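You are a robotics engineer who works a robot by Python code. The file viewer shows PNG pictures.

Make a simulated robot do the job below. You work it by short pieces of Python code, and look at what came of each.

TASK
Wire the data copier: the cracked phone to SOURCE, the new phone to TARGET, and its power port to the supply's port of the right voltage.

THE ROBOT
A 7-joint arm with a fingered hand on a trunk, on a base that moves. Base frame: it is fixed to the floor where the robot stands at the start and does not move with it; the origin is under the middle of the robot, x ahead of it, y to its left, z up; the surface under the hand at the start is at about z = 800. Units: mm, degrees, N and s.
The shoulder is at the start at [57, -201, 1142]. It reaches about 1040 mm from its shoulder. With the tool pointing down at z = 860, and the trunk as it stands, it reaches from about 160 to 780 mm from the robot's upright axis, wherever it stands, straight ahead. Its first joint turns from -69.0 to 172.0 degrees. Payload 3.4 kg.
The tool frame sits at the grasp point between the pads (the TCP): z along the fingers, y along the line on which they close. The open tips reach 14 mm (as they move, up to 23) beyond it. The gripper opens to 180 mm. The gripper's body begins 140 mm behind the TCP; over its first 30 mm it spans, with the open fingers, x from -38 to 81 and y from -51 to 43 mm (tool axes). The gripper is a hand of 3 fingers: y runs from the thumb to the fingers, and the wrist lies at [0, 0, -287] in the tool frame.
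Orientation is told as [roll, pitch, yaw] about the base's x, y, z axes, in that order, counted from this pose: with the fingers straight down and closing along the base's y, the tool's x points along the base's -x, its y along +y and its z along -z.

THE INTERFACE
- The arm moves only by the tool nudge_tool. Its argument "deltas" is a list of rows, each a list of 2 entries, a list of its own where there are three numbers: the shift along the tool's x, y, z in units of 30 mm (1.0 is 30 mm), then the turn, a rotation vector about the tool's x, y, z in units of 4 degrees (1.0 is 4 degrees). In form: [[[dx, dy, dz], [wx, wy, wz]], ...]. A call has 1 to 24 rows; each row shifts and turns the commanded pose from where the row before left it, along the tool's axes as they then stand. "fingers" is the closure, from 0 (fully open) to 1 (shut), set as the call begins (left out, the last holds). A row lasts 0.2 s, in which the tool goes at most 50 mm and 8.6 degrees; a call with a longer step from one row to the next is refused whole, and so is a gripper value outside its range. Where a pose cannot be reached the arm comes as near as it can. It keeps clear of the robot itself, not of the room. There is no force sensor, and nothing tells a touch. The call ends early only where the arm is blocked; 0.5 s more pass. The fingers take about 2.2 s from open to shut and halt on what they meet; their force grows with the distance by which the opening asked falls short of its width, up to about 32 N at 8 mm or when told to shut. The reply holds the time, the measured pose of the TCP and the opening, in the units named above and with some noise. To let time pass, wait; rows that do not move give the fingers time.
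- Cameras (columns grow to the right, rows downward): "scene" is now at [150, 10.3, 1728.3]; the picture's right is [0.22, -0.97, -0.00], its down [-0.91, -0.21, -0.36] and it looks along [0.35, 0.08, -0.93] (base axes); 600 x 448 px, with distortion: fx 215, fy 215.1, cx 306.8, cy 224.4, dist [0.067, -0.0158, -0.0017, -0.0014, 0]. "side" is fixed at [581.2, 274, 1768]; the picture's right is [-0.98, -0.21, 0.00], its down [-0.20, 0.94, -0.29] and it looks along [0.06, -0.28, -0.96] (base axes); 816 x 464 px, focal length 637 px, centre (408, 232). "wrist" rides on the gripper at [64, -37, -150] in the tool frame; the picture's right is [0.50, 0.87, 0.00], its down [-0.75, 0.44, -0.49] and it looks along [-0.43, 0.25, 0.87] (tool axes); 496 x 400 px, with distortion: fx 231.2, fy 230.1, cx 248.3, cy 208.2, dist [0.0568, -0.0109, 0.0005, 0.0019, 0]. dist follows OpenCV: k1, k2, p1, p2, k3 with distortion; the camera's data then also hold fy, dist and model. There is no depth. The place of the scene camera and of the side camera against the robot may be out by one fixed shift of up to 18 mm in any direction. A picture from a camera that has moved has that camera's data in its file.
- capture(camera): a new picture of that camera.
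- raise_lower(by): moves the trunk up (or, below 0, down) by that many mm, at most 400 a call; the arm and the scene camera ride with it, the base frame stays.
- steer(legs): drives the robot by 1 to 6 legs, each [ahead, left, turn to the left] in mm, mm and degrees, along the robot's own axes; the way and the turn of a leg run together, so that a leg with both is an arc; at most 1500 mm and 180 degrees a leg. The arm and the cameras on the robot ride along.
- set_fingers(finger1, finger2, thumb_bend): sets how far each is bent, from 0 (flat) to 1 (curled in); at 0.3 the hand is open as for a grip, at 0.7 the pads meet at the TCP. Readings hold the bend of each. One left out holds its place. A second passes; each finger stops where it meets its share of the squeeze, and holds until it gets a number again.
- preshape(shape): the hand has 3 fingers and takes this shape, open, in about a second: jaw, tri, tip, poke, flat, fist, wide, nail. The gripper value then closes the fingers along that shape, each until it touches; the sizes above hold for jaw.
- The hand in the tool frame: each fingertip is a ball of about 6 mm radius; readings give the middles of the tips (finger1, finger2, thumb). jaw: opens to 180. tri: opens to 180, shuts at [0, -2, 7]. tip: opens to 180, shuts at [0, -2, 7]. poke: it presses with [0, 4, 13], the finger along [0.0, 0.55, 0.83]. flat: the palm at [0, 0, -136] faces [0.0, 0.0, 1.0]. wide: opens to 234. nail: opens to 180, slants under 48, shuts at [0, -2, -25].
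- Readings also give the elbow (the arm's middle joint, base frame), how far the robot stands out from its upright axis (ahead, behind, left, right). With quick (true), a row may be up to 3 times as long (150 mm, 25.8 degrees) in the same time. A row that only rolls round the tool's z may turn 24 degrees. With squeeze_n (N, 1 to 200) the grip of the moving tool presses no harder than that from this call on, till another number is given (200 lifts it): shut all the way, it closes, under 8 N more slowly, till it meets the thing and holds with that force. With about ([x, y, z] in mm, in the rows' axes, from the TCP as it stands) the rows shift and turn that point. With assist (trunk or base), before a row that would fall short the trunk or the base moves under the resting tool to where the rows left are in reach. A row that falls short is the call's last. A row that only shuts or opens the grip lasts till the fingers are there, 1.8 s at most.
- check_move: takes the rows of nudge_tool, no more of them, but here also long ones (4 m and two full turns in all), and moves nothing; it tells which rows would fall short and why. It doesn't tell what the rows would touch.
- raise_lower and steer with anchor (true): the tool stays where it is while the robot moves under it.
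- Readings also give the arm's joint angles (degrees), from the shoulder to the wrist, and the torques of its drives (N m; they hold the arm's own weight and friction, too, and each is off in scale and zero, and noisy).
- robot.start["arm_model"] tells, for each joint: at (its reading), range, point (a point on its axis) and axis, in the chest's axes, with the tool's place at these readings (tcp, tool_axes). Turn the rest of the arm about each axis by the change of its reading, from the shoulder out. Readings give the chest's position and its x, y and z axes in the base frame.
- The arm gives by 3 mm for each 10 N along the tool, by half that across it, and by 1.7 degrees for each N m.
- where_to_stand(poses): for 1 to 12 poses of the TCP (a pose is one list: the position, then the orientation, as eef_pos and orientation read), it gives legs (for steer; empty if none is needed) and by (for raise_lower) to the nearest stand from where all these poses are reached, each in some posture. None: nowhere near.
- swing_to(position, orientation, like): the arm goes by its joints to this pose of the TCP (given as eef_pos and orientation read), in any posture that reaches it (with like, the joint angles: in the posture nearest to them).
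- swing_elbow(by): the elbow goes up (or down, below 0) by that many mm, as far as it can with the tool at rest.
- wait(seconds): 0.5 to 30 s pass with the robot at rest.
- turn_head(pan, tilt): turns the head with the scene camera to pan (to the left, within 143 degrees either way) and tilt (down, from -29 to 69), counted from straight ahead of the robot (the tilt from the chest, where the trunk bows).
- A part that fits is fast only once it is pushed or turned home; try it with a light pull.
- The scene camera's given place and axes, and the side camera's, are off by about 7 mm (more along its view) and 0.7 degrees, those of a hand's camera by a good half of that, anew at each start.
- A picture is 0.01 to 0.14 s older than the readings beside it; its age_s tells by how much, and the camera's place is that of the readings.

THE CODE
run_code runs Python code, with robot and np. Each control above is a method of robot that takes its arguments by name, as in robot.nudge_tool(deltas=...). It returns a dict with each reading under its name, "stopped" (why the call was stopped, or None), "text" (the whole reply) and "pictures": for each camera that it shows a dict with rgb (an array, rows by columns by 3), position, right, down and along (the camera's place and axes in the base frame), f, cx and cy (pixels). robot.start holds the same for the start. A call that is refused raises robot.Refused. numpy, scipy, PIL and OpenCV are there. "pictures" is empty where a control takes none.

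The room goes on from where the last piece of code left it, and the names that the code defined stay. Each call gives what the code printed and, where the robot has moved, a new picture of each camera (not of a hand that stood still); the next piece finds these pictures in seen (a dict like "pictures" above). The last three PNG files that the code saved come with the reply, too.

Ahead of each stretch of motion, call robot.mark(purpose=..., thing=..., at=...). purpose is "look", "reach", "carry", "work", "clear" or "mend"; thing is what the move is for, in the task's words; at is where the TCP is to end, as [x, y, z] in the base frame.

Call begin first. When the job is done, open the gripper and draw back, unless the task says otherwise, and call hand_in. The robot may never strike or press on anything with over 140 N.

Request:
begin()

```text
The code runs in /workdir/runs/start0.
clock: 0.0
eef_pos: [523.8, 15.8, 1152.7]
orientation: [0.1, 0.1, -0.1]
grip_width: 179.9
shape: jaw
bend: [0.3, 0.3, 0.3]
fingertips: [[83.1, 48.0, 7.9], [-82.9, 48.7, 6.5], [-0.4, -95.5, 6.7]]
joint angles: [116.8, 18.0, -67.4, 95.8, 113.6, -115.2, -3.2]
joint torques: [20.01, 0.0, 10.37, -2.88, -0.64, 0.02, -0.27]
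elbow: [405.6, -293.7, 1283.2]
trunk travel left (down, up): [-250.0, 292.0]
robot x, y, heading: [1.1, -4.0, 0.1]
stands out: [616.0, 255.0, 236.0, 370.0]
chest position: [41.8, -2.7, 1143.3]
chest axes: [[0.9918, 0.0003, -0.1274], [0.0, 1.0, 0.0025], [0.1274, -0.0025, 0.9918]]
head pan, tilt: [13.0, 68.7]
at 0 s; pictures: scene, wrist, side
```

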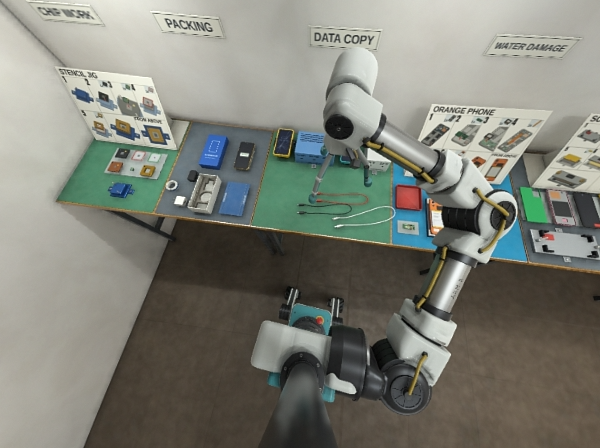

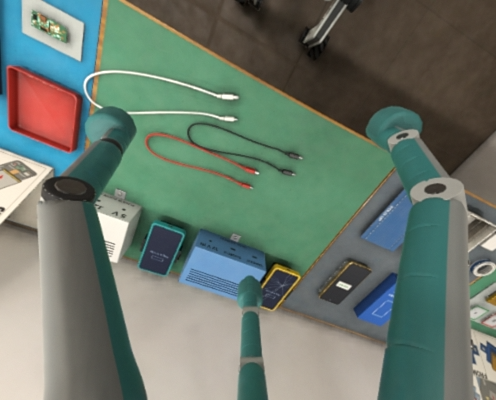

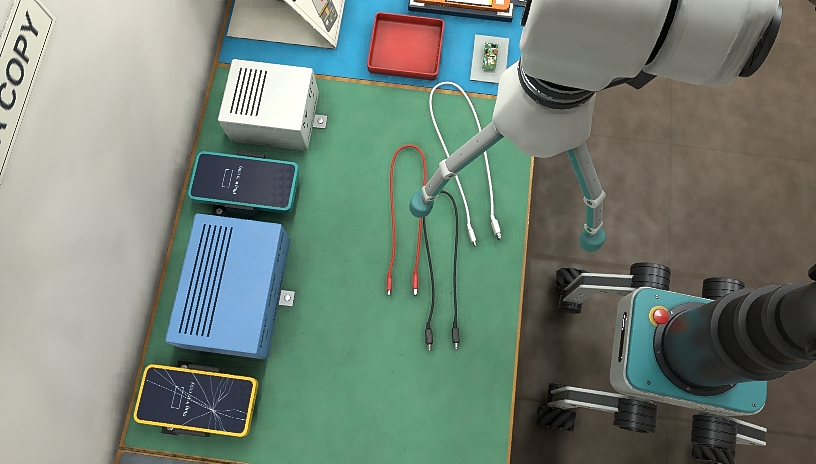

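```python
import numpy as np, cv2
from PIL import Image
s=robot.start
print(s.keys())
for k,v in s.items():
    if k not in('pictures','text'): print(k,v)
for c,p in s['pictures'].items():
    print(c,{k:v for k,v in p.items() if k!='rgb'})
def crop(p,box,sc,name):
    im=Image.fromarray(p['rgb']).crop(box); im=im.resize((im.width*sc,im.height*sc),Image.BICUBIC); im.save(name)
crop(s['pictures']['side'],(120,40,540,464),3,'a.png')
crop(s['pictures']['wrist'],(60,50,340,330),4,'b.png')
crop(s['pictures']['scene'],(250,100,430,250),6,'c.png')
```

```text
dict_keys(['stopped', 'text', 'clock', 'eef_pos', 'orientation', 'grip_width', 'shape', 'bend', 'fingertips', 'joint angles', 'joint torques', 'elbow', 'trunk travel left (down, up)', 'robot x, y, heading', 'stands out', 'chest position', 'chest axes', 'head pan, tilt', 'pictures', 'arm_model'])
stopped None
clock 0.0
eef_pos [523.8, 15.8, 1152.7]
orientation [0.1, 0.1, -0.1]
grip_width 179.9
shape jaw
bend [0.3, 0.3, 0.3]
fingertips [[83.1, 48.0, 7.9], [-82.9, 48.7, 6.5], [-0.4, -95.5, 6.7]]
joint angles [116.8, 18.0, -67.4, 95.8, 113.6, -115.2, -3.2]
joint torques [20.01, 0.0, 10.37, -2.88, -0.64, 0.02, -0.27]
elbow [405.6, -293.7, 1283.2]
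trunk travel left (down, up) [-250.0, 292.0]
robot x, y, heading [1.1, -4.0, 0.1]
stands out [616.0, 255.0, 236.0, 370.0]
chest position [41.8, -2.7, 1143.3]
chest axes [[0.9918, 0.0003, -0.1274], [0.0, 1.0, 0.0025], [0.1274, -0.0025, 0.9918]]
head pan, tilt [13.0, 68.7]
arm_model {'at': [116.76, 18.01, -67.39, 95.75, 113.57, -115.15, -3.19], 'range': [[-66.0, 170.0], [-23.0, 147.0], [-147.0, 147.0], [2.0, 144.0], [-164.0, 164.0], [-115.0, 115.0], [-172.0, 172.0]], 'point': [[15.5, -123.2, 0.5], [15.4, -198.1, 0.7], [113.3, -233.7, 50.6], [344.1, -288.5, 182.1], [370.8, -192.6, 245.7], [435.2, 22.4, 356.8], [442.4, 22.2, 302.2]], 'axis': [[-0.0003, -1.0, 0.0025], [0.4538, -0.0024, -0.8911], [0.8473, -0.3084, 0.4323], [-0.525, -0.3636, 0.7696], [-0.0052, 0.9055, 0.4243], [0.99, -0.0551, 0.1298], [0.1298, -0.0041, -0.9915]], 'slides': [False, False, False, False, False, False, False], 'tcp': [472.5, 21.3, 72.0], 'tool_axes': [[-0.9915, -0.0005, -0.1298], [0.0, 1.0, -0.0041], [0.1298, -0.0041, -0.9915]]}
scene {'position': array([ 150. ,   10.3, 1728.3]), 'right': array([ 0.2246, -0.9744, -0.0033]), 'down': array([-0.9096, -0.2085, -0.3595]), 'along': array([ 0.3496,  0.0838, -0.9331]), 'f': 215.0, 'cx': 306.8, 'cy': 224.4, 'fy': 215.1, 'dist': array([ 0.067 , -0.0158, -0.0017, -0.0014,  0.    ]), 'model': 'radial', 'age_s': 0.085}
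wrist {'position': array([ 458.2,  -22.4, 1302.5]), 'right': array([-0.5005,  0.8657,  0.0013]), 'down': array([0.7544, 0.4355, 0.4911]), 'along': array([ 0.4246,  0.2468, -0.8711]), 'f': 231.2, 'cx': 248.3, 'cy': 208.2, 'fy': 230.1, 'dist': array([ 0.0568, -0.0109,  0.0005,  0.0019,  0.    ]), 'model': 'radial', 'age_s': 0.094}
side {'position': array([ 581.2,  274. , 1768. ]), 'right': array([-0.9787, -0.2052,  0.    ]), 'down': array([-0.1966,  0.9378, -0.2861]), 'along': array([ 0.0587, -0.28  , -0.9582]), 'f': 637.4, 'cx': 408.0, 'cy': 232.0, 'age_s': 0.096}
at 0 s; pictures: a.png, b.png, c.png
```

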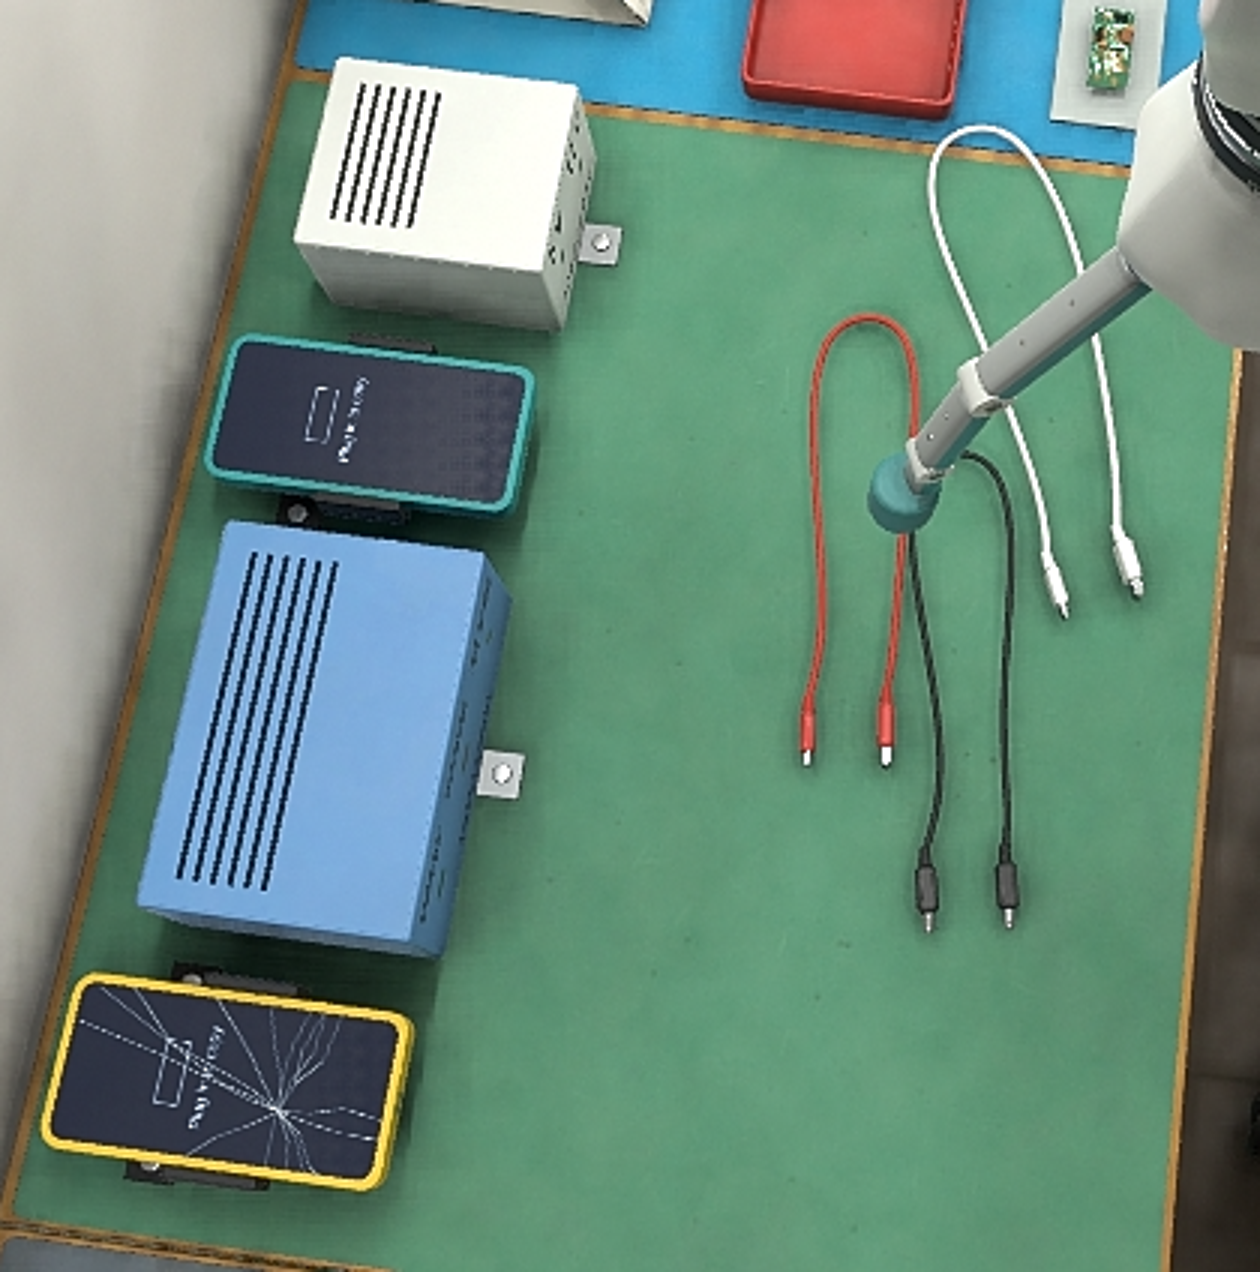

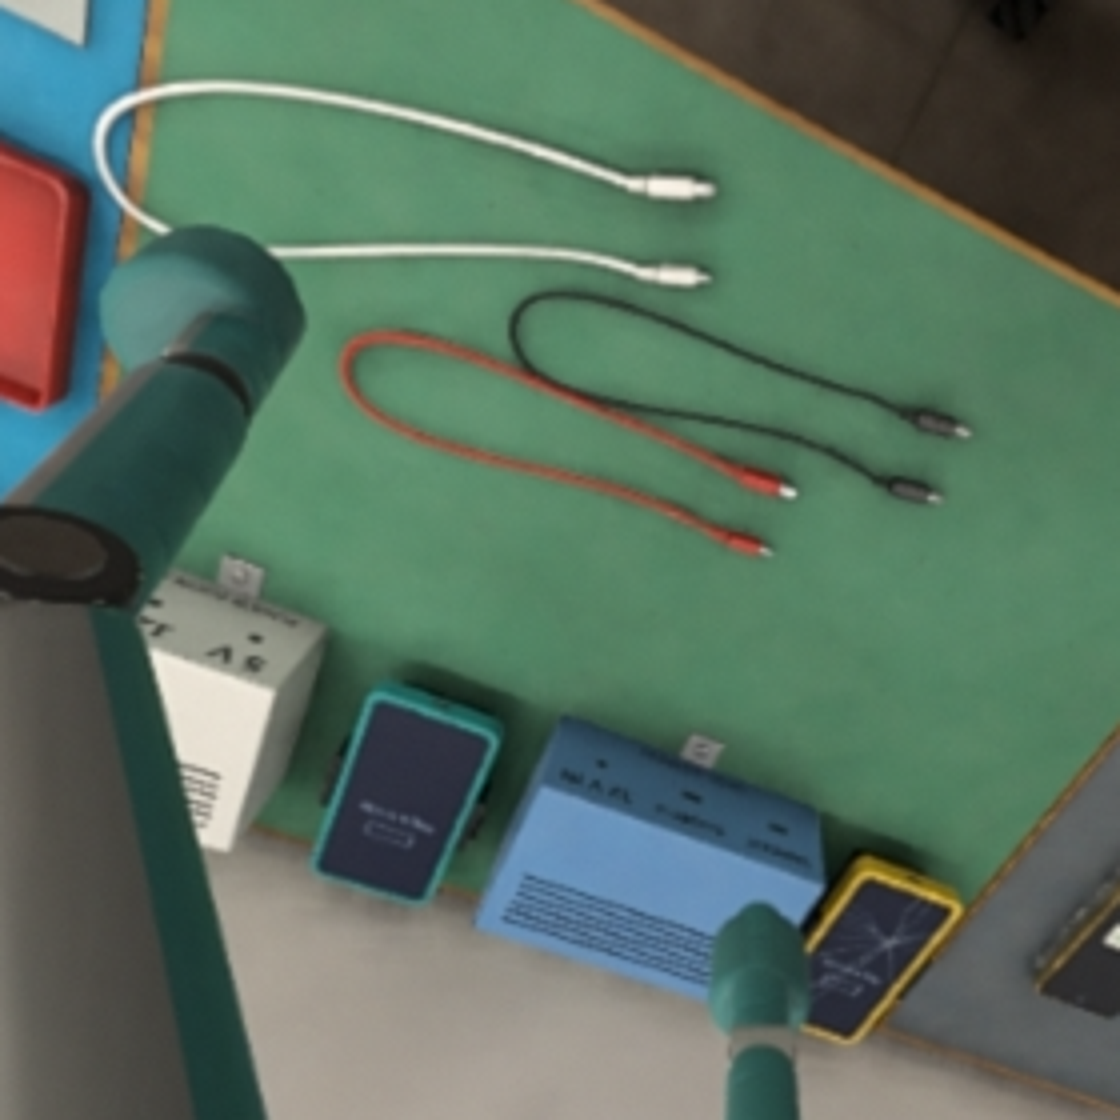

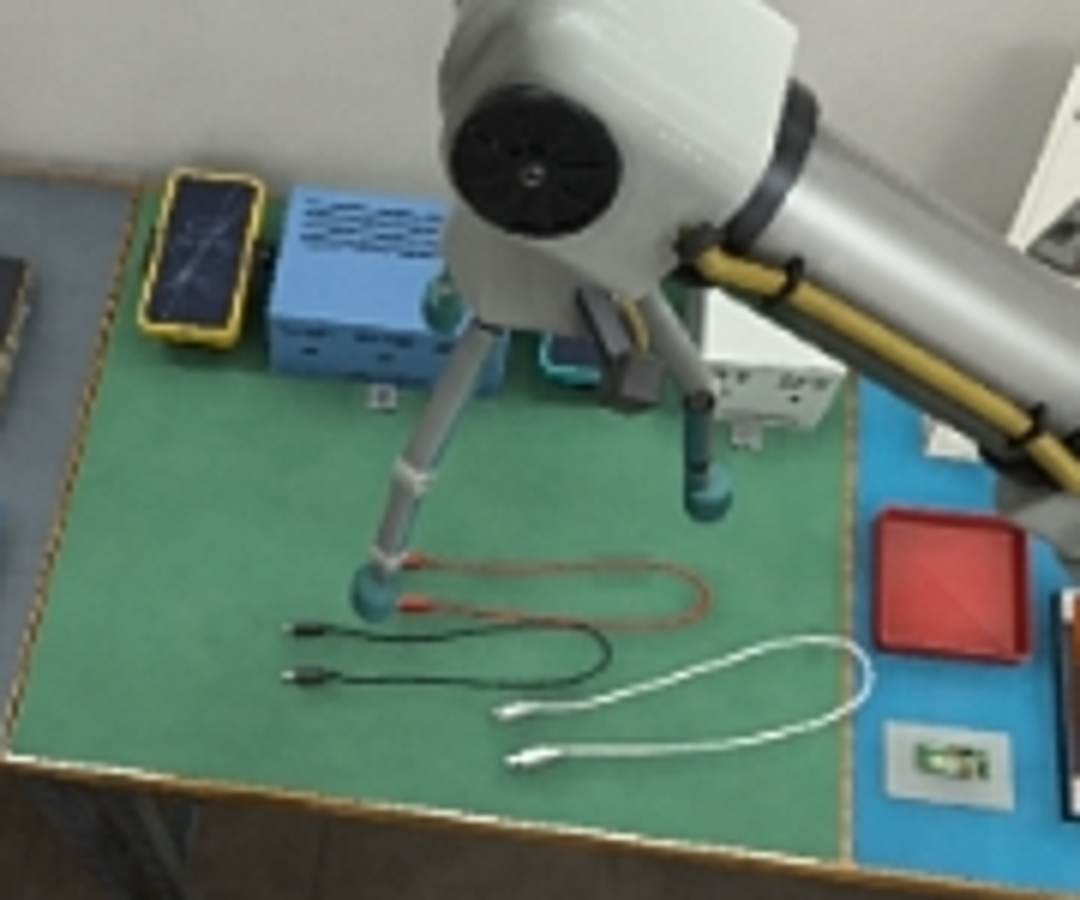

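```python
from scipy.spatial.transform import Rotation as Rot
def K(p): return np.array([[p['f'],0,p['cx']],[0,p.get('fy',p['f']),p['cy']],[0,0,1.]])
def D(p): return np.array(p.get('dist',np.zeros(5)),float)
def Rc(p):
    R=np.array([p['right'],p['down'],p['along']],float); u,_,vt=np.linalg.svd(R); return u@vt
def ray(p,uv):
    n=cv2.undistortPointsIter(np.array([[uv]],float),K(p),D(p),None,None,(3,50,1e-9))[0,0]
    d=Rc(p).T@np.array([n[0],n[1],1.]); return np.array(p['position'],float),d/np.linalg.norm(d)
def onz(p,uv,z):
    o,d=ray(p,uv); return o+d*(z-o[2])/d[2]
def onplane(p,uv,P0,n):
    o,d=ray(p,uv); n=np.array(n,float); return o+d*((np.array(P0)-o)@n)/(d@n)
def proj(p,X):
    X=np.atleast_2d(np.array(X,float)); Xc=(X-np.array(p['position']))@Rc(p).T
    r,_=cv2.projectPoints(Xc,np.zeros(3),np.zeros(3),K(p),D(p)); return r[:,0].squeeze()
def tri(*obs):
    A=np.zeros((3,3));b=np.zeros(3);rs=[]
    for p,uv in obs:
        o,d=ray(p,uv);M=np.eye(3)-np.outer(d,d);A+=M;b+=M@o;rs.append((o,M))
    X=np.linalg.solve(A,b); return X,[float(np.linalg.norm(M@(X-o))) for o,M in rs]
def avg(cam,n=8):
    ps=[robot.capture(camera=cam)['pictures'][cam] for i in range(n)]
    p=dict(ps[-1]); p['f32']=np.mean([q['rgb'].astype(np.float32) for q in ps],0); p['rgb']=np.clip(p['f32']+.5,0,255).astype(np.uint8)
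    for k in('position','right','down','along'): p[k]=np.mean([q[k] for q in ps],0)
    return p
def crop(p,box,sc,name,grid=10,gam=1.0,pts=None):
    x0,y0,x1,y1=box
    a=p['rgb'][y0:y1,x0:x1]
    if gam!=1: a=(255*(a/255.)**gam).astype(np.uint8)
    a=cv2.resize(a,None,fx=sc,fy=sc,interpolation=cv2.INTER_CUBIC)
    if grid:
        for x in range((x0//grid+1)*grid,x1,grid):
            X=int((x-x0+.5)*sc); cv2.line(a,(X,0),(X,8),(255,255,0),1); cv2.putText(a,str(x),(X-12,20),0,.38,(255,0,255),1)
        for y in range((y0//grid+1)*grid,y1,grid):
            Y=int((y-y0+.5)*sc); cv2.line(a,(0,Y),(8,Y),(255,255,0),1); cv2.putText(a,str(y),(10,Y+4),0,.38,(255,0,255),1)
    if pts is not None:
        for u,v in np.atleast_2d(pts):
            cv2.drawMarker(a,(int((u-x0+.5)*sc),int((v-y0+.5)*sc)),(255,0,255),cv2.MARKER_CROSS,9,1)
    Image.fromarray(a).save(name)
S0=avg('side');W0=avg('wrist');C0=avg('scene')
crop(S0,(370,205,520,365),7,'a.png')
im=W0['rgb'][170:320,80:320][::-1,::-1]
Image.fromarray(cv2.resize(im,None,fx=5,fy=5,interpolation=cv2.INTER_LANCZOS4)).save('b.png')
crop(S0,(230,60,350,444),4,'c.png',grid=20,gam=.7)
print(robot.capture(camera='side')['text'])
```

```text
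taken
at 0 s; pictures: a.png, b.png, c.png
```

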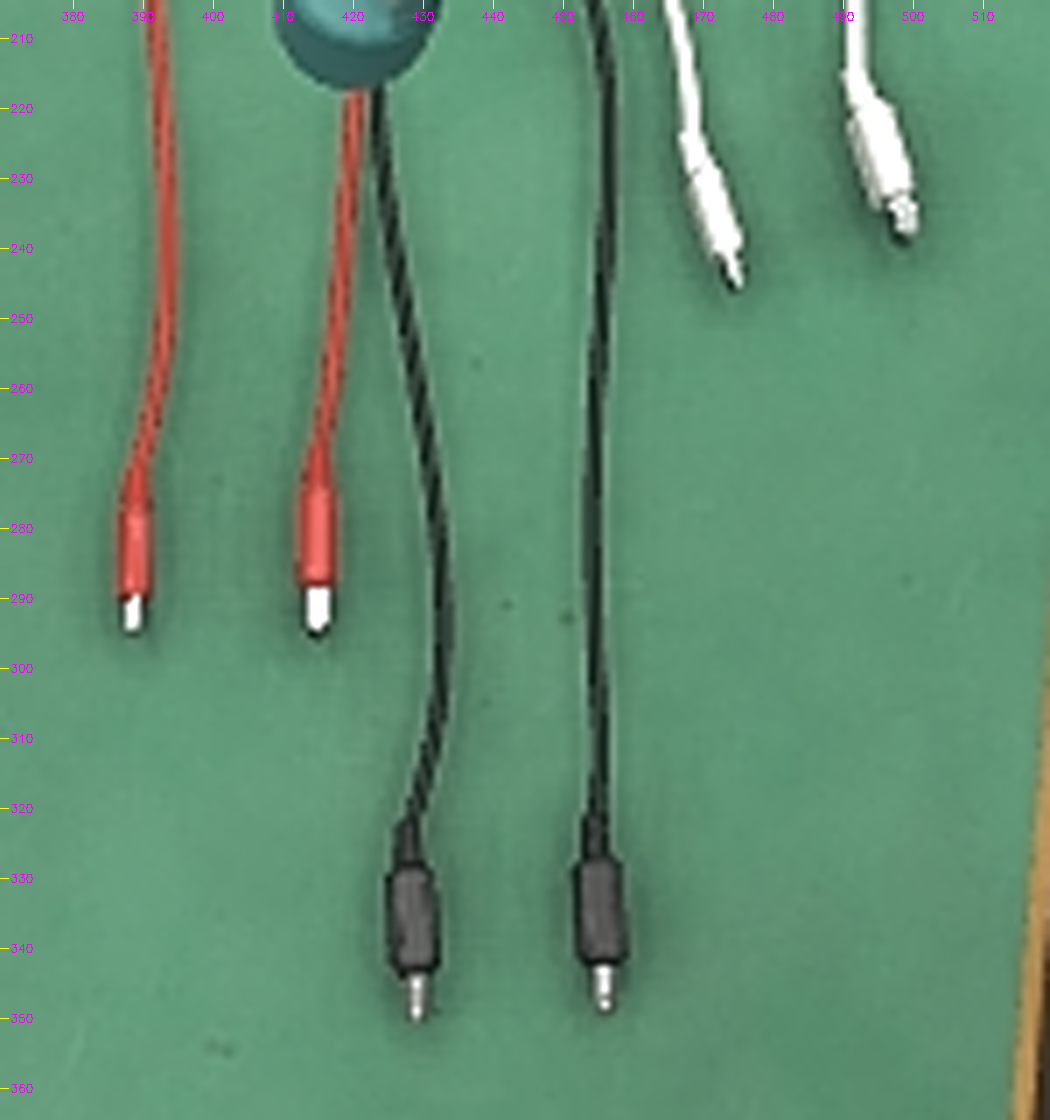

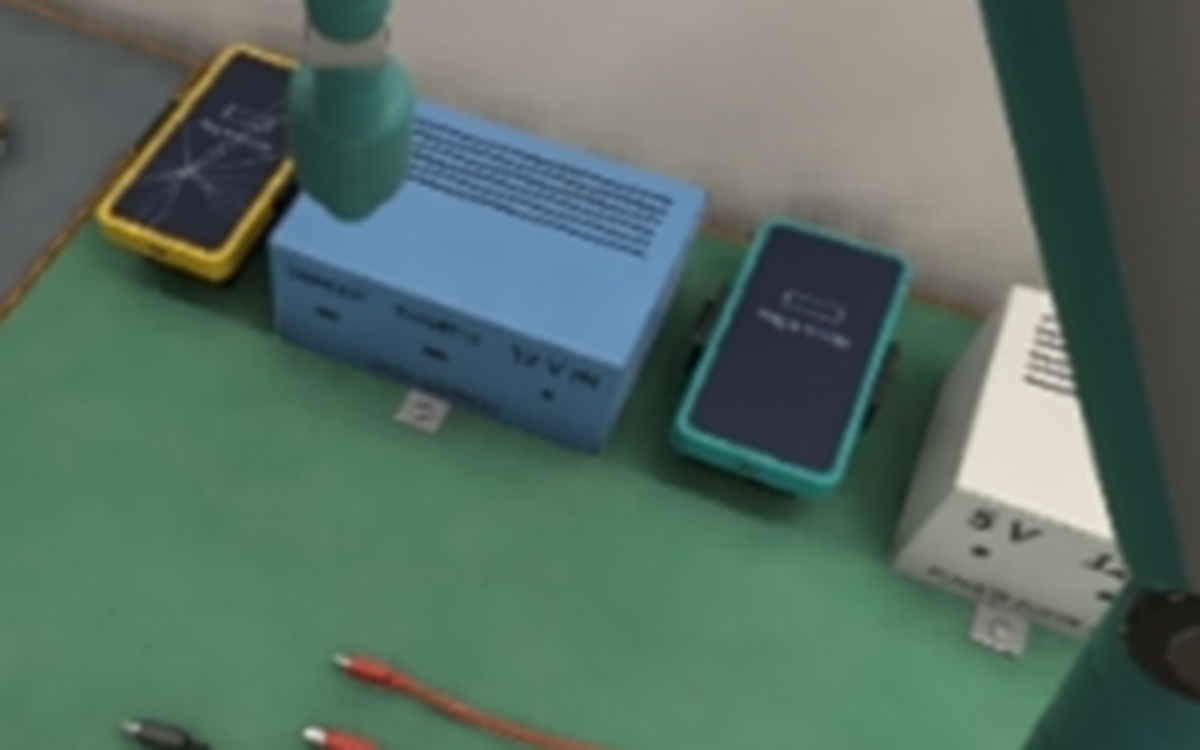

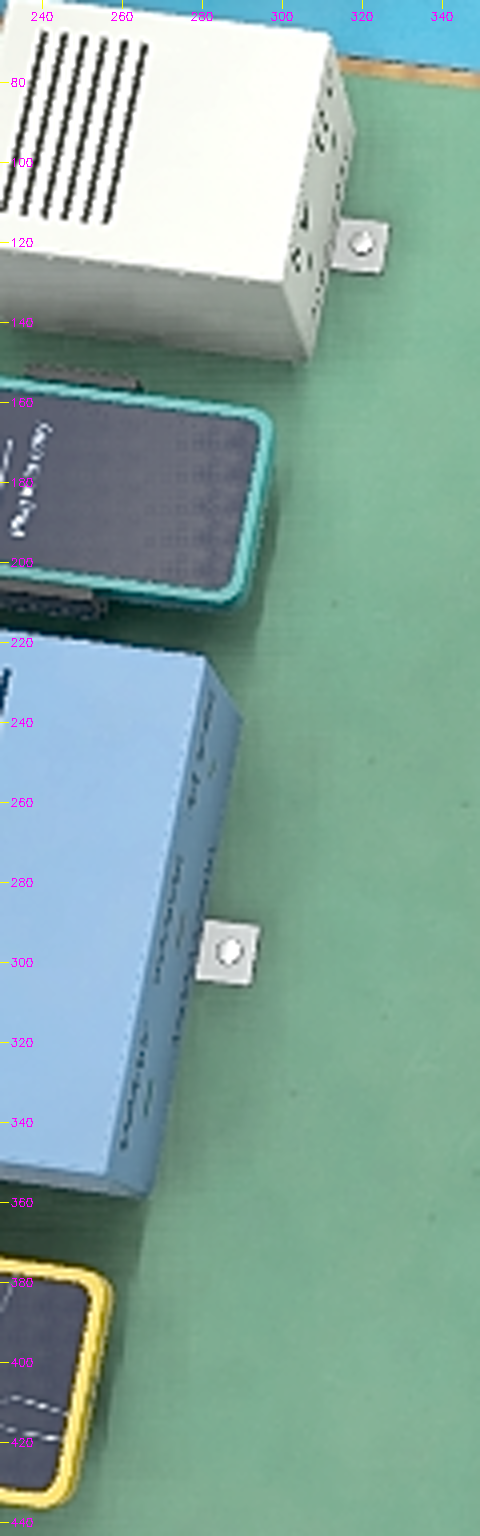

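```python
crop(W0,(170,80,320,230),8,'a.png')
crop(W0,(80,170,320,320),5,'b.png',gam=.8)
crop(C0,(265,120,405,240),8,'c.png')
```

```text
at 0 s; pictures: a.png, b.png, c.png
```

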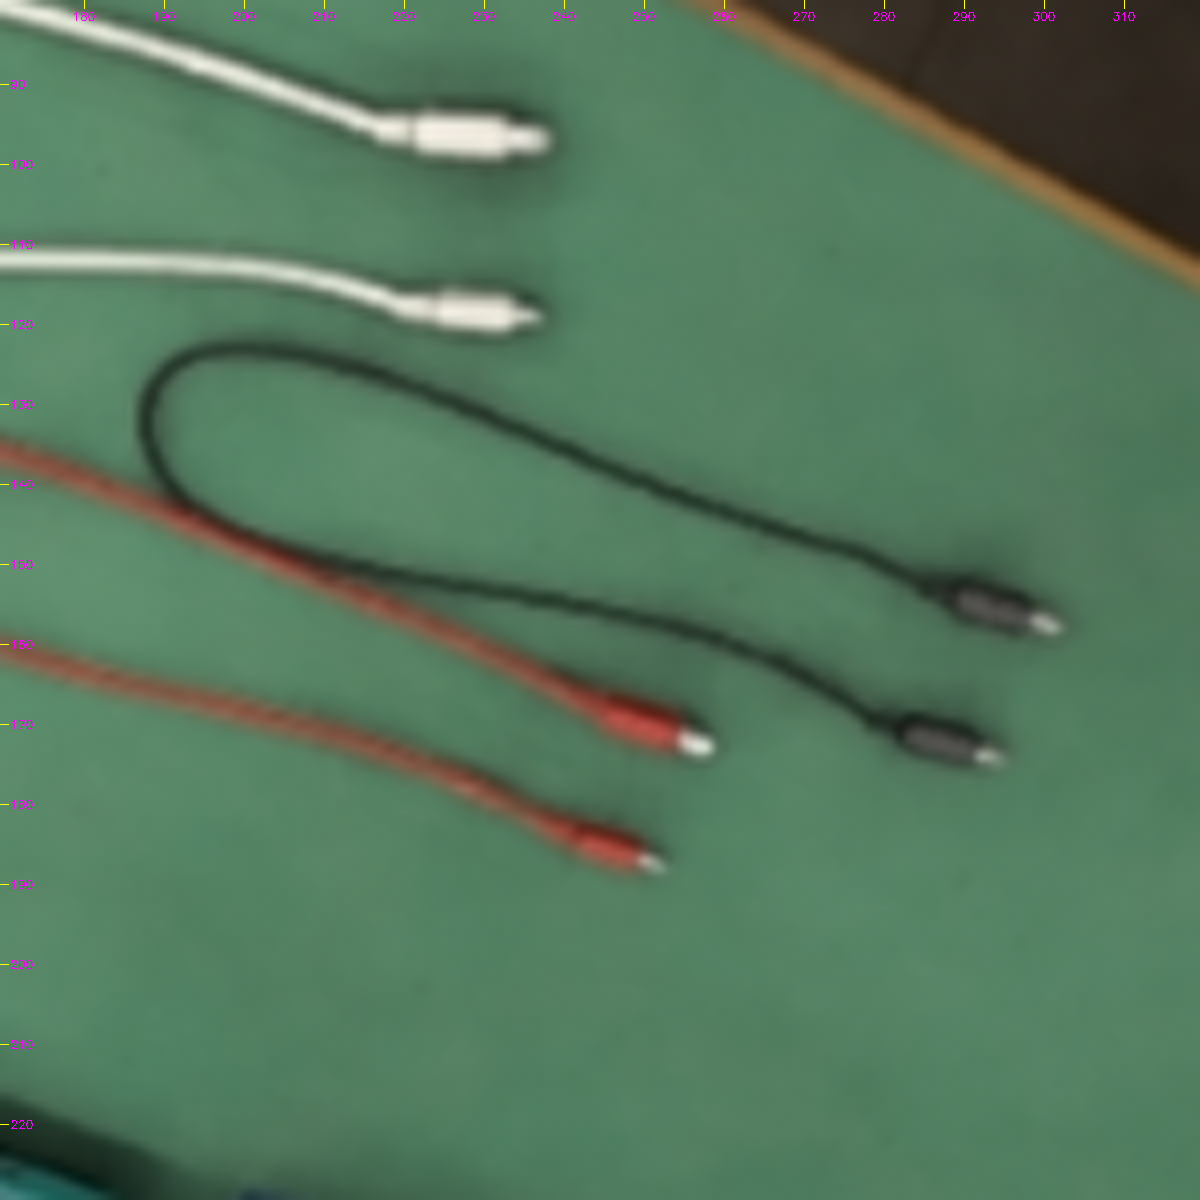

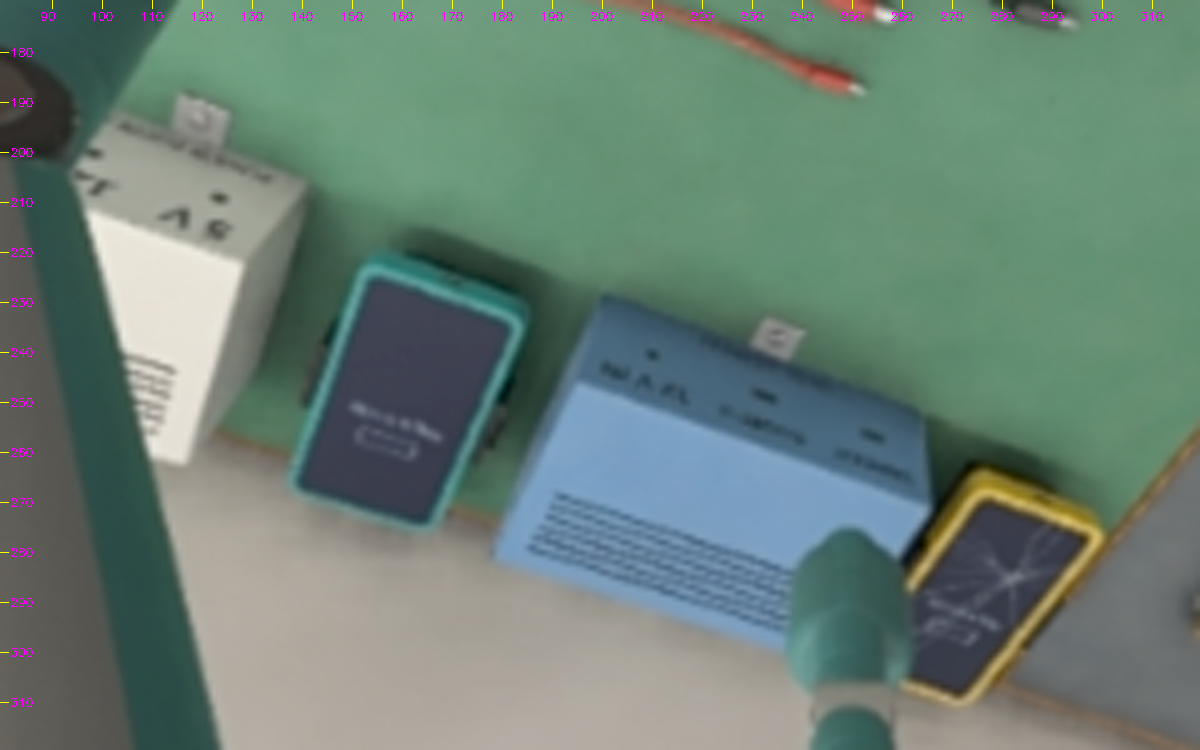

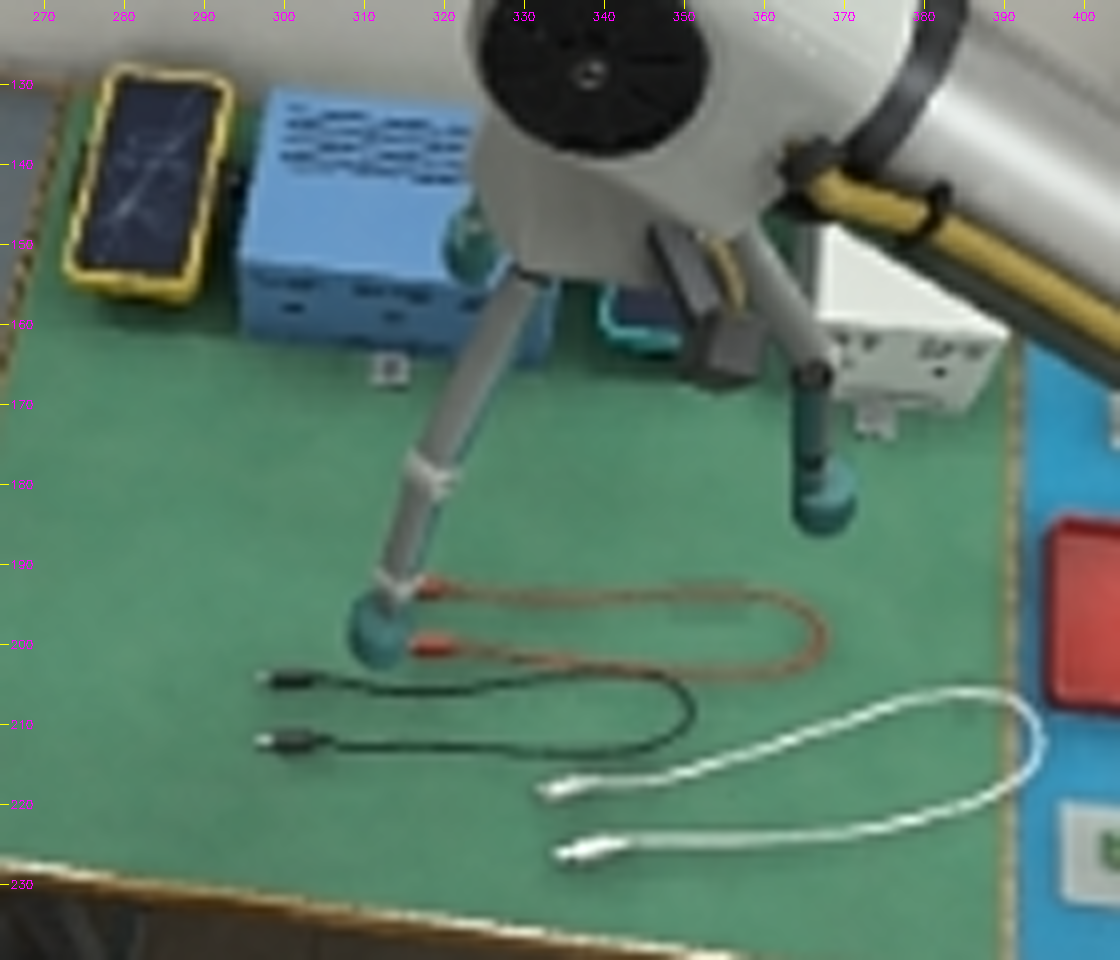

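```python
F={
'blk1_tip':((429.0,350.2),(294.8,174.3),(296.5,204.2)),
'blk2_tip':((456.0,348.8),(302.3,158.0),(296.3,212.0)),
'redS_tip':((388.3,294.7),(252.6,187.8),None),
'redL_tip':((414.8,294.7),(258.4,173.0),None),
'whS_tip':((475.2,245.5),(237.0,119.0),(331.7,218.5)),
'whL_tip':((499.5,238.0),(238.2,97.0),(333.7,226.3)),
'screwC':((287,297.3),(234.8,237.2),(313.3,165.7)),
'screwS':((320.2,120.3),(119.3,193.5),(373.9,172.3)),
'copTFR':((281,223.5),(194.8,246),None),
'copTFL':((256.3,352.8),(265.8,271),(294.3,151.5)),
'copBFR':((290.2,239.5),(200.4,228.4),(332.8,165)),
'copBFL':((266.5,358.5),(264,252.5),(294.8,161.3)),
'supTFL':((300.5,130),(128,222),None),
'supBFL':((306.5,149.5),(141,205.5),None),
'supTFR':((312.5,68),None,(390.3,161)),
'port_pw':((282.5,252),(210,240.6),None),
'port_mid':((274.5,292),(232.4,248.6),(313.6,159)),
'port_left':((266.5,334),(254.2,256.8),(301,157.9)),
'p5V':((307.5,126.5),(123.3,209.1),None),
'p12V':((313.3,93),(98.2,200.2),(382,165.9)),
}
for k,(a,b,c) in F.items():
    obs=[(p,u) for p,u in((S0,a),(W0,b),(C0,c)) if u]
    X,e=tri(*obs); print(k,X.round(1),np.round(e,1), [onz(p,u,800).round(0)[:2] for p,u in obs])
for uv in[(534,160),(512,460),(218,66),(118,450)]: print(onz(S0,uv,800))
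```

```text
blk1_tip [572.9 163.7 817.6] [4.3 5.3 6.3] [array([572., 166.]), array([572., 167.]), array([588., 165.])]
blk2_tip [533.9 154.4 820.1] [3.7 4.7 5.2] [array([532., 156.]), array([533., 159.]), array([548., 156.])]
redS_tip [647.9  98.2 807.7] [1.4 1.4] [array([650.,  96.]), array([650., 101.])]
redL_tip [608.4  90.3 811.1] [1. 1.] [array([610.,  88.]), array([611.,  93.])]
whS_tip [533.9  -6.3 829.1] [5.7 4.8 8.1] [array([532.,  -9.]), array([533.,  -5.]), array([553., -13.])]
whL_tip [499.  -22.9 833. ] [4.2 4.4 6.3] [array([497., -29.]), array([497., -22.]), array([516., -29.])]
screwC [799.1 131.8 813.6] [2.2 7.9 8.9] [array([801., 132.]), array([799., 133.]), array([820., 134.])]
screwS [ 821.4 -164.7  816.2] [ 2.5  9.7 11.7] [array([ 824., -170.]), array([ 821., -166.]), array([ 847., -173.])]
copTFR [820.   40.1 873.5] [2.3 2.3] [array([841.,  19.]), array([880.,  53.])]
copTFL [804.9 226.4 883.9] [1.8 8.6 9.9] [array([824., 223.]), array([861., 271.]), array([884., 250.])]
copBFR [818.3  40.5 816.9] [ 5.3  9.5 12.9] [array([820.,  41.]), array([819.,  42.]), array([846.,  37.])]
copBFL [805.5 227.6 811.9] [1.4 7.7 8.6] [array([807., 228.]), array([805., 229.]), array([825., 233.])]
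supTFL [ 831.1 -112.5  871.7] [1.9 1.9] [array([ 852., -146.]), array([ 891., -125.])]
supBFL [ 834.5 -114.7  792.9] [1.6 1.6] [array([ 833., -113.]), array([ 828., -112.])]
supTFR [ 833.  -208.8  910.8] [7.1 7.1] [array([ 861., -263.]), array([ 932., -246.])]
port_pw [816.6  72.5 835.3] [1.5 1.5] [array([827.,  64.]), array([842.,  81.])]
port_mid [811.6 133.5 847.6] [1.9 8.8 9.9] [array([822., 128.]), array([837., 146.]), array([860., 141.])]
port_left [806.9 195.4 846.1] [1.6 7.6 8.6] [array([817., 193.]), array([832., 214.]), array([852., 206.])]
p5V [ 832.6 -138.2  834.3] [0.7 0.7] [array([ 842., -154.]), array([ 859., -146.])]
p12V [ 834.3 -189.8  854.6] [ 1.4 11.6 12.9] [array([ 848., -217.]), array([ 864., -204.]), array([ 894., -208.])]
[ 463.52256237 -171.90481363  800.        ]
[424.83248062 294.05352586 800.        ]
[1021.17255806 -233.2603989   800.        ]
[981.5372435  396.91371105 800.        ]
at 0 s; pictures: none, as the robot has not moved
```

```python
crop(C0,(210,190,470,400),4,'a.png',grid=20,gam=.55)
for uv in[(293,288),(335,299),(300,304),(280,254),(430,280)]: print(uv,onz(C0,uv,0).round(0),onz(C0,uv,100).round(0))
for uv in[(555,280),(545,412),(612,385),(620,290)]: print(uv,onz(S0,uv,50).round(0),onz(S0,uv,300).round(0))
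poses=[[648,85,810,0,0,90],[608,75,810,0,0,90],[533,-20,810,0,0,90],[497,-40,810,0,0,90],[572,150,810,0,0,90],
[790,300,845,0,0,0],[795,195,845,0,0,0],[815,-195,845,0,0,0],[790,300,845,0,-25,0],[815,-195,845,0,-25,0]]
print(robot.where_to_stand(poses=poses)['text'])
```

```text
(293, 288) [262. 151.   0.] [256. 143. 100.]
(335, 299) [ 257. -178.    0.] [ 251. -167.  100.]
(300, 304) [164.  71.   0.] [163.  68. 100.]
(280, 254) [496. 321.   0.] [476. 303. 100.]
(430, 280) [ 562. -860.    0.] [ 539. -809.  100.]
(555, 280) [ 262. -176.   50.] [ 309. -111.  300.]
(545, 412) [239. 176.  50.] [288. 190. 300.]
(612, 385) [76. 72. 50.] [150. 102. 300.]
(620, 290) [  84. -185.   50.] [ 157. -118.  300.]
legs: [[150.0, 225.0, 0.0]]
by: -100.0
at 0 s; pictures: scene, wrist, side, a.png
```

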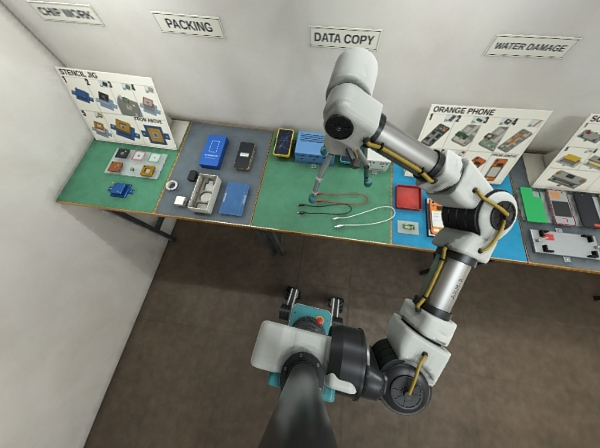

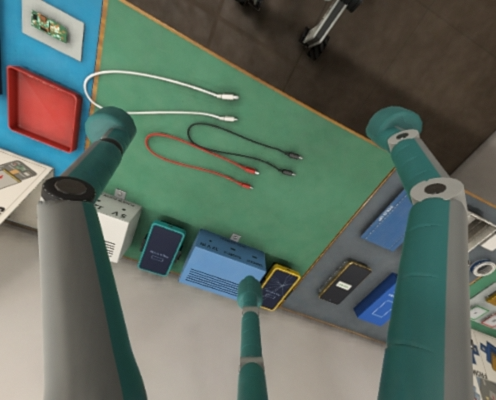

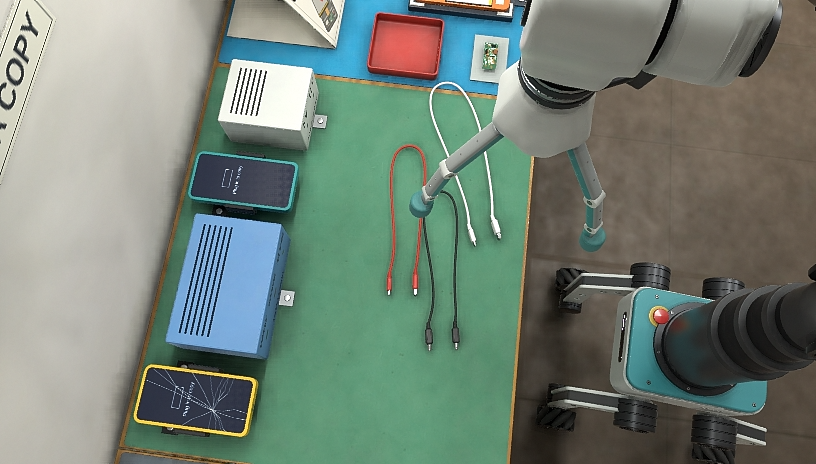

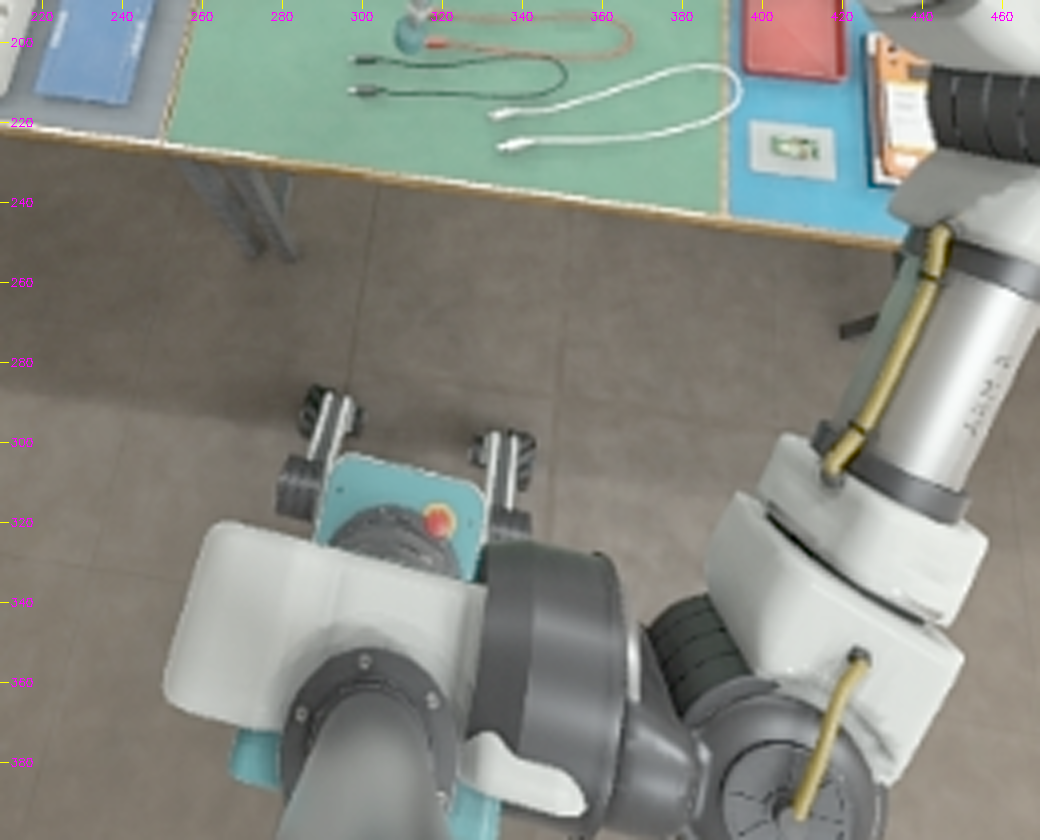

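```python
from scipy.optimize import least_squares
AM=s['arm_model']; q0=np.array(AM['at']); rng=np.array(AM['range']); PT=np.array(AM['point']); AX=np.array(AM['axis']); AX/=np.linalg.norm(AX,axis=1)[:,None]
R0=np.diag([-1.,1,-1])
def ori2R(o): return Rot.from_euler('xyz',o,degrees=True).as_matrix()@R0
def R2ori(R): return Rot.from_matrix(R@R0.T).as_euler('xyz',degrees=True)
def fk(q,cp,cA):
    R=np.eye(3);t=np.zeros(3);pts=[]
    for i in range(7):
        pts.append(R@PT[i]+t)
        Ri=Rot.from_rotvec(AX[i]*np.radians(q[i]-q0[i])).as_matrix(); t=R@(PT[i]-Ri@PT[i])+t; R=R@Ri
    C=np.array(cA).T
    return np.array(cp)+C@(R@np.array(AM['tcp'])+t), C@R@np.array(AM['tool_axes']).T, np.array(cp)+np.array(pts)@C.T
def ik(P,R,cp,cA,qi):
    mid=rng.mean(1);hw=(rng[:,1]-rng[:,0])/2
    def f(q):
        p,r,_=fk(q,cp,cA); return np.r_[p-P,300*Rot.from_matrix(r@R.T).as_rotvec(),1.5*((q-mid)/hw)**4]
    r=least_squares(f,np.clip(qi,rng[:,0]+1,rng[:,1]-1),bounds=(rng[:,0],rng[:,1])); return r.x,np.linalg.norm(r.fun[:6])
print(fk(q0,s['chest position'],s['chest axes'])[:2])
for sh in[(150,225,-100),(160,150,0),(160,150,-100),(160,225,0),(160,100,0)]:
    cp=np.array(s['chest position'])+sh; print(sh)
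    for ps in poses:
        q,e=ik(np.array(ps[:3]),ori2R(ps[3:]),cp,s['chest axes'],q0); print('  ',ps,q.round(0),round(e,1),fk(q,cp,s['chest axes'])[2][3].round(0))
```

```text
(array([ 519.5983 ,   18.56175, 1154.56635]), array([[-9.99906220e-01, -5.22340000e-04,  2.41854000e-03],
       [-4.72950000e-04,  1.00001025e+00, -1.58231000e-03],
       [-2.41979000e-03, -1.56638000e-03, -9.99916470e-01]]))
(150, 225, -100)
   [648, 85, 810, 0, 0, 90] [ 115.   48. -101.  127.  101.  -85. -102.] 0.0 [ 477. -240. 1124.]
   [608, 75, 810, 0, 0, 90] [ 116.   52. -101.  135.  102.  -85.  -99.] 0.0 [ 456. -260. 1122.]
   [533, -20, 810, 0, 0, 90] [ 159.   57. -147.  144.  110.  -68. -114.] 14.1 [ 334. -291. 1225.]
   [497, -40, 810, 0, 0, 90] [ 161.   65. -147.  144.  112.  -76. -117.] 36.7 [ 309. -317. 1191.]
   [572, 150, 810, 0, 0, 90] [ 117.   42. -100.  138.  103.  -81.  -86.] 0.0 [ 498. -208. 1144.]
   [790, 300, 845, 0, 0, 0] [114.   8. -99.  80. 107. -86. -20.] 0.0 [ 5.780e+02 -1.000e+00  1.146e+03]
   [795, 195, 845, 0, 0, 0] [ 115.   22. -101.   90.  107.  -86.  -24.] 0.0 [ 561.  -89. 1148.]
   [815, -195, 845, 0, 0, 0] [ 115.   53. -104.   80.  100.  -92.  -64.] 0.0 [ 454. -264. 1113.]
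   [790, 300, 845, 0, -25, 0] [ 113.   16. -102.  108.   77.  -80.    4.] 0.0 [ 572.  -54. 1139.]
   [815, -195, 845, 0, -25, 0] [ 97.  72. -83. 109.  77. -77. -52.] 0.0 [ 357. -332. 1046.]
(160, 150, 0)
   [648, 85, 810, 0, 0, 90] [ 101.   38. -102.  126.   87.  -81.  -92.] 0.0 [ 540. -262. 1157.]
   [608, 75, 810, 0, 0, 90] [ 101.   41. -102.  134.   85.  -81.  -87.] 0.0 [ 528. -280. 1155.]
   [533, -20, 810, 0, 0, 90] [  50.   49.  -49.  144.   78. -115.  -98.] 25.1 [ 418. -326.  959.]
   [497, -40, 810, 0, 0, 90] [  48.   52.  -45.  144.   81. -115. -100.] 52.2 [ 400. -340.  963.]
   [572, 150, 810, 0, 0, 90] [ 102.   29. -103.  134.   86.  -79.  -75.] 0.0 [ 567. -212. 1166.]
   [790, 300, 845, 0, 0, 0] [102.  -1. -98.  74.  97. -84. -16.] 0.0 [ 601.  -14. 1168.]
   [795, 195, 845, 0, 0, 0] [ 104.   14. -100.   88.   97.  -82.  -17.] 0.0 [ 597. -112. 1179.]
   [815, -195, 845, 0, 0, 0] [102.  53. -99.  91.  93. -85. -52.] 0.0 [ 476. -337. 1160.]
   [790, 300, 845, 0, -25, 0] [ 100.    6. -103.  101.   66.  -80.    9.] 0.0 [ 603.  -59. 1156.]
   [815, -195, 845, 0, -25, 0] [ 81.  68. -80. 116.  63. -72. -39.] 0.0 [ 385. -396. 1099.]
(160, 150, -100)
   [648, 85, 810, 0, 0, 90] [ 115.   38. -101.  126.  102.  -82.  -94.] 0.0 [ 527. -260. 1138.]
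   [608, 75, 810, 0, 0, 90] [ 117.   41. -100.  133.  103.  -82.  -90.] 0.0 [ 513. -278. 1141.]
   [533, -20, 810, 0, 0, 90] [ 161.   33. -147.  144.  122.  -50. -110.] 18.9 [ 386. -248. 1328.]
   [497, -40, 810, 0, 0, 90] [ 162.   38. -147.  144.  126.  -55. -113.] 44.8 [ 374. -272. 1317.]
   [572, 150, 810, 0, 0, 90] [117.  29. -99. 134. 104. -79. -78.] 0.0 [ 548. -212. 1159.]
   [790, 300, 845, 0, 0, 0] [112.  -2. -97.  72. 107. -88. -18.] 0.0 [ 589.   -9. 1137.]
   [795, 195, 845, 0, 0, 0] [ 114.   13. -100.   85.  107.  -86.  -20.] 0.0 [ 584. -106. 1149.]
   [815, -195, 845, 0, 0, 0] [ 116.   51. -104.   89.  102.  -91.  -53.] 0.0 [ 472. -330. 1120.]
   [790, 300, 845, 0, -25, 0] [ 113.    6. -101.  101.   79.  -80.    7.] 0.0 [ 590.  -58. 1143.]
   [815, -195, 845, 0, -25, 0] [100.  68. -87. 117.  75. -78. -40.] 0.0 [ 390. -396. 1052.]
(160, 225, 0)
   [648, 85, 810, 0, 0, 90] [ 100.   49. -101.  129.   86.  -82.  -99.] 0.0 [ 493. -246. 1148.]
   [608, 75, 810, 0, 0, 90] [  99.   53. -101.  137.   84.  -83.  -96.] 0.0 [ 473. -265. 1144.]
   [533, -20, 810, 0, 0, 90] [  36.   57.  -30.  144.   78. -115. -112.] 23.9 [ 348. -290.  959.]
   [497, -40, 810, 0, 0, 90] [  28.   60.  -22.  144.   81. -115. -115.] 47.1 [ 319. -302.  962.]
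   [572, 150, 810, 0, 0, 90] [ 101.   42. -103.  140.   84.  -81.  -82.] 0.0 [ 523. -211. 1154.]
   [790, 300, 845, 0, 0, 0] [ 103.   10. -100.   85.   97.  -82.  -16.] 0.0 [ 600.  -12. 1178.]
   [795, 195, 845, 0, 0, 0] [ 104.   24. -101.   94.   96.  -82.  -20.] 0.0 [ 580. -101. 1180.]
   [815, -195, 845, 0, 0, 0] [102.  56. -98.  85.  93. -86. -61.] 0.0 [ 457. -278. 1156.]
   [790, 300, 845, 0, -25, 0] [ 100.   17. -103.  110.   63.  -80.    8.] 0.0 [ 594.  -57. 1155.]
   [815, -195, 845, 0, -25, 0] [ 77.  73. -75. 111.  67. -69. -49.] 0.0 [ 353. -335. 1101.]
(160, 100, 0)
   [648, 85, 810, 0, 0, 90] [ 102.   30. -102.  123.   88.  -80.  -88.] 0.0 [ 565. -268. 1163.]
   [608, 75, 810, 0, 0, 90] [ 102.   33. -103.  131.   86.  -80.  -82.] 0.0 [ 556. -284. 1162.]
   [533, -20, 810, 0, 0, 90] [  56.   43.  -57.  144.   77. -115.  -89.] 18.7 [ 458. -341.  958.]
   [497, -40, 810, 0, 0, 90] [  56.   45.  -56.  144.   81. -115.  -90.] 47.6 [ 448. -353.  962.]
   [572, 150, 810, 0, 0, 90] [ 103.   21. -103.  130.   87.  -78.  -72.] 0.0 [ 586. -211. 1172.]
   [790, 300, 845, 0, 0, 0] [100.  -9. -96.  64.  95. -86. -17.] 0.0 [ 592.  -10. 1157.]
   [795, 195, 845, 0, 0, 0] [103.   7. -99.  82.  97. -82. -16.] 0.0 [ 602. -116. 1175.]
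   [815, -195, 845, 0, 0, 0] [103.  49. -99.  94.  93. -85. -46.] 0.0 [ 493. -371. 1163.]
   [790, 300, 845, 0, -25, 0] [  99.   -2. -102.   93.   66.  -81.    9.] 0.0 [ 601.  -59. 1149.]
   [815, -195, 845, 0, -25, 0] [ 84.  64. -84. 119.  61. -74. -32.] 0.0 [ 412. -432. 1099.]
at 0 s; pictures: none, as the robot has not moved
```

```python
tst=[[533,-20,810,0,0,100],[497,-40,810,0,0,100],[533,140,810,0,0,90],[790,305,845,0,0,0],[790,305,845,0,-20,0],[815,-195,845,0,0,0]]
for sh in[(0,200,0),(0,300,0),(40,200,0),(40,280,0),(80,250,0),(80,330,0),(60,150,0),(110,330,0)]:
    cp=np.array(s['chest position'])+sh; out=[]
    for ps in tst:
        q,e=ik(np.array(ps[:3]),ori2R(ps[3:]),cp,s['chest axes'],[100,40,-100,100,90,-80,-50]); out.append((int(q[3]),int(q[1]),round(e)))
    print(sh,out)
```

```text
(0, 200, 0) [(121, 55, 0), (128, 61, 0), (117, 34, 0), (20, -17, 28), (61, 0, 0), (20, 19, 20)]
(0, 300, 0) [(118, 66, 0), (124, 72, 0), (121, 48, 0), (20, -10, 5), (75, 13, 0), (20, 25, 42)]
(40, 200, 0) [(129, 59, 0), (135, 65, 0), (125, 36, 0), (20, -18, 2), (74, 4, 0), (39, 29, 0)]
(40, 280, 0) [(127, 69, 0), (132, 75, 0), (128, 48, 0), (50, 1, 0), (84, 15, 0), (20, 25, 10)]
(80, 250, 0) [(135, 70, 0), (140, 76, 0), (134, 46, 0), (63, 4, 0), (91, 14, 0), (54, 41, 0)]
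(80, 330, 0) [(131, 79, 0), (136, 85, 0), (136, 58, 0), (72, 14, 0), (98, 25, 0), (30, 35, 0)]
(60, 150, 0) [(132, 54, 0), (139, 60, 0), (125, 30, 0), (20, -22, 5), (72, -1, 0), (58, 34, 0)]
(110, 330, 0) [(136, 82, 0), (140, 89, 0), (141, 61, 0), (82, 18, 0), (105, 27, 0), (52, 47, 0)]
at 0 s; pictures: none, as the robot has not moved
```

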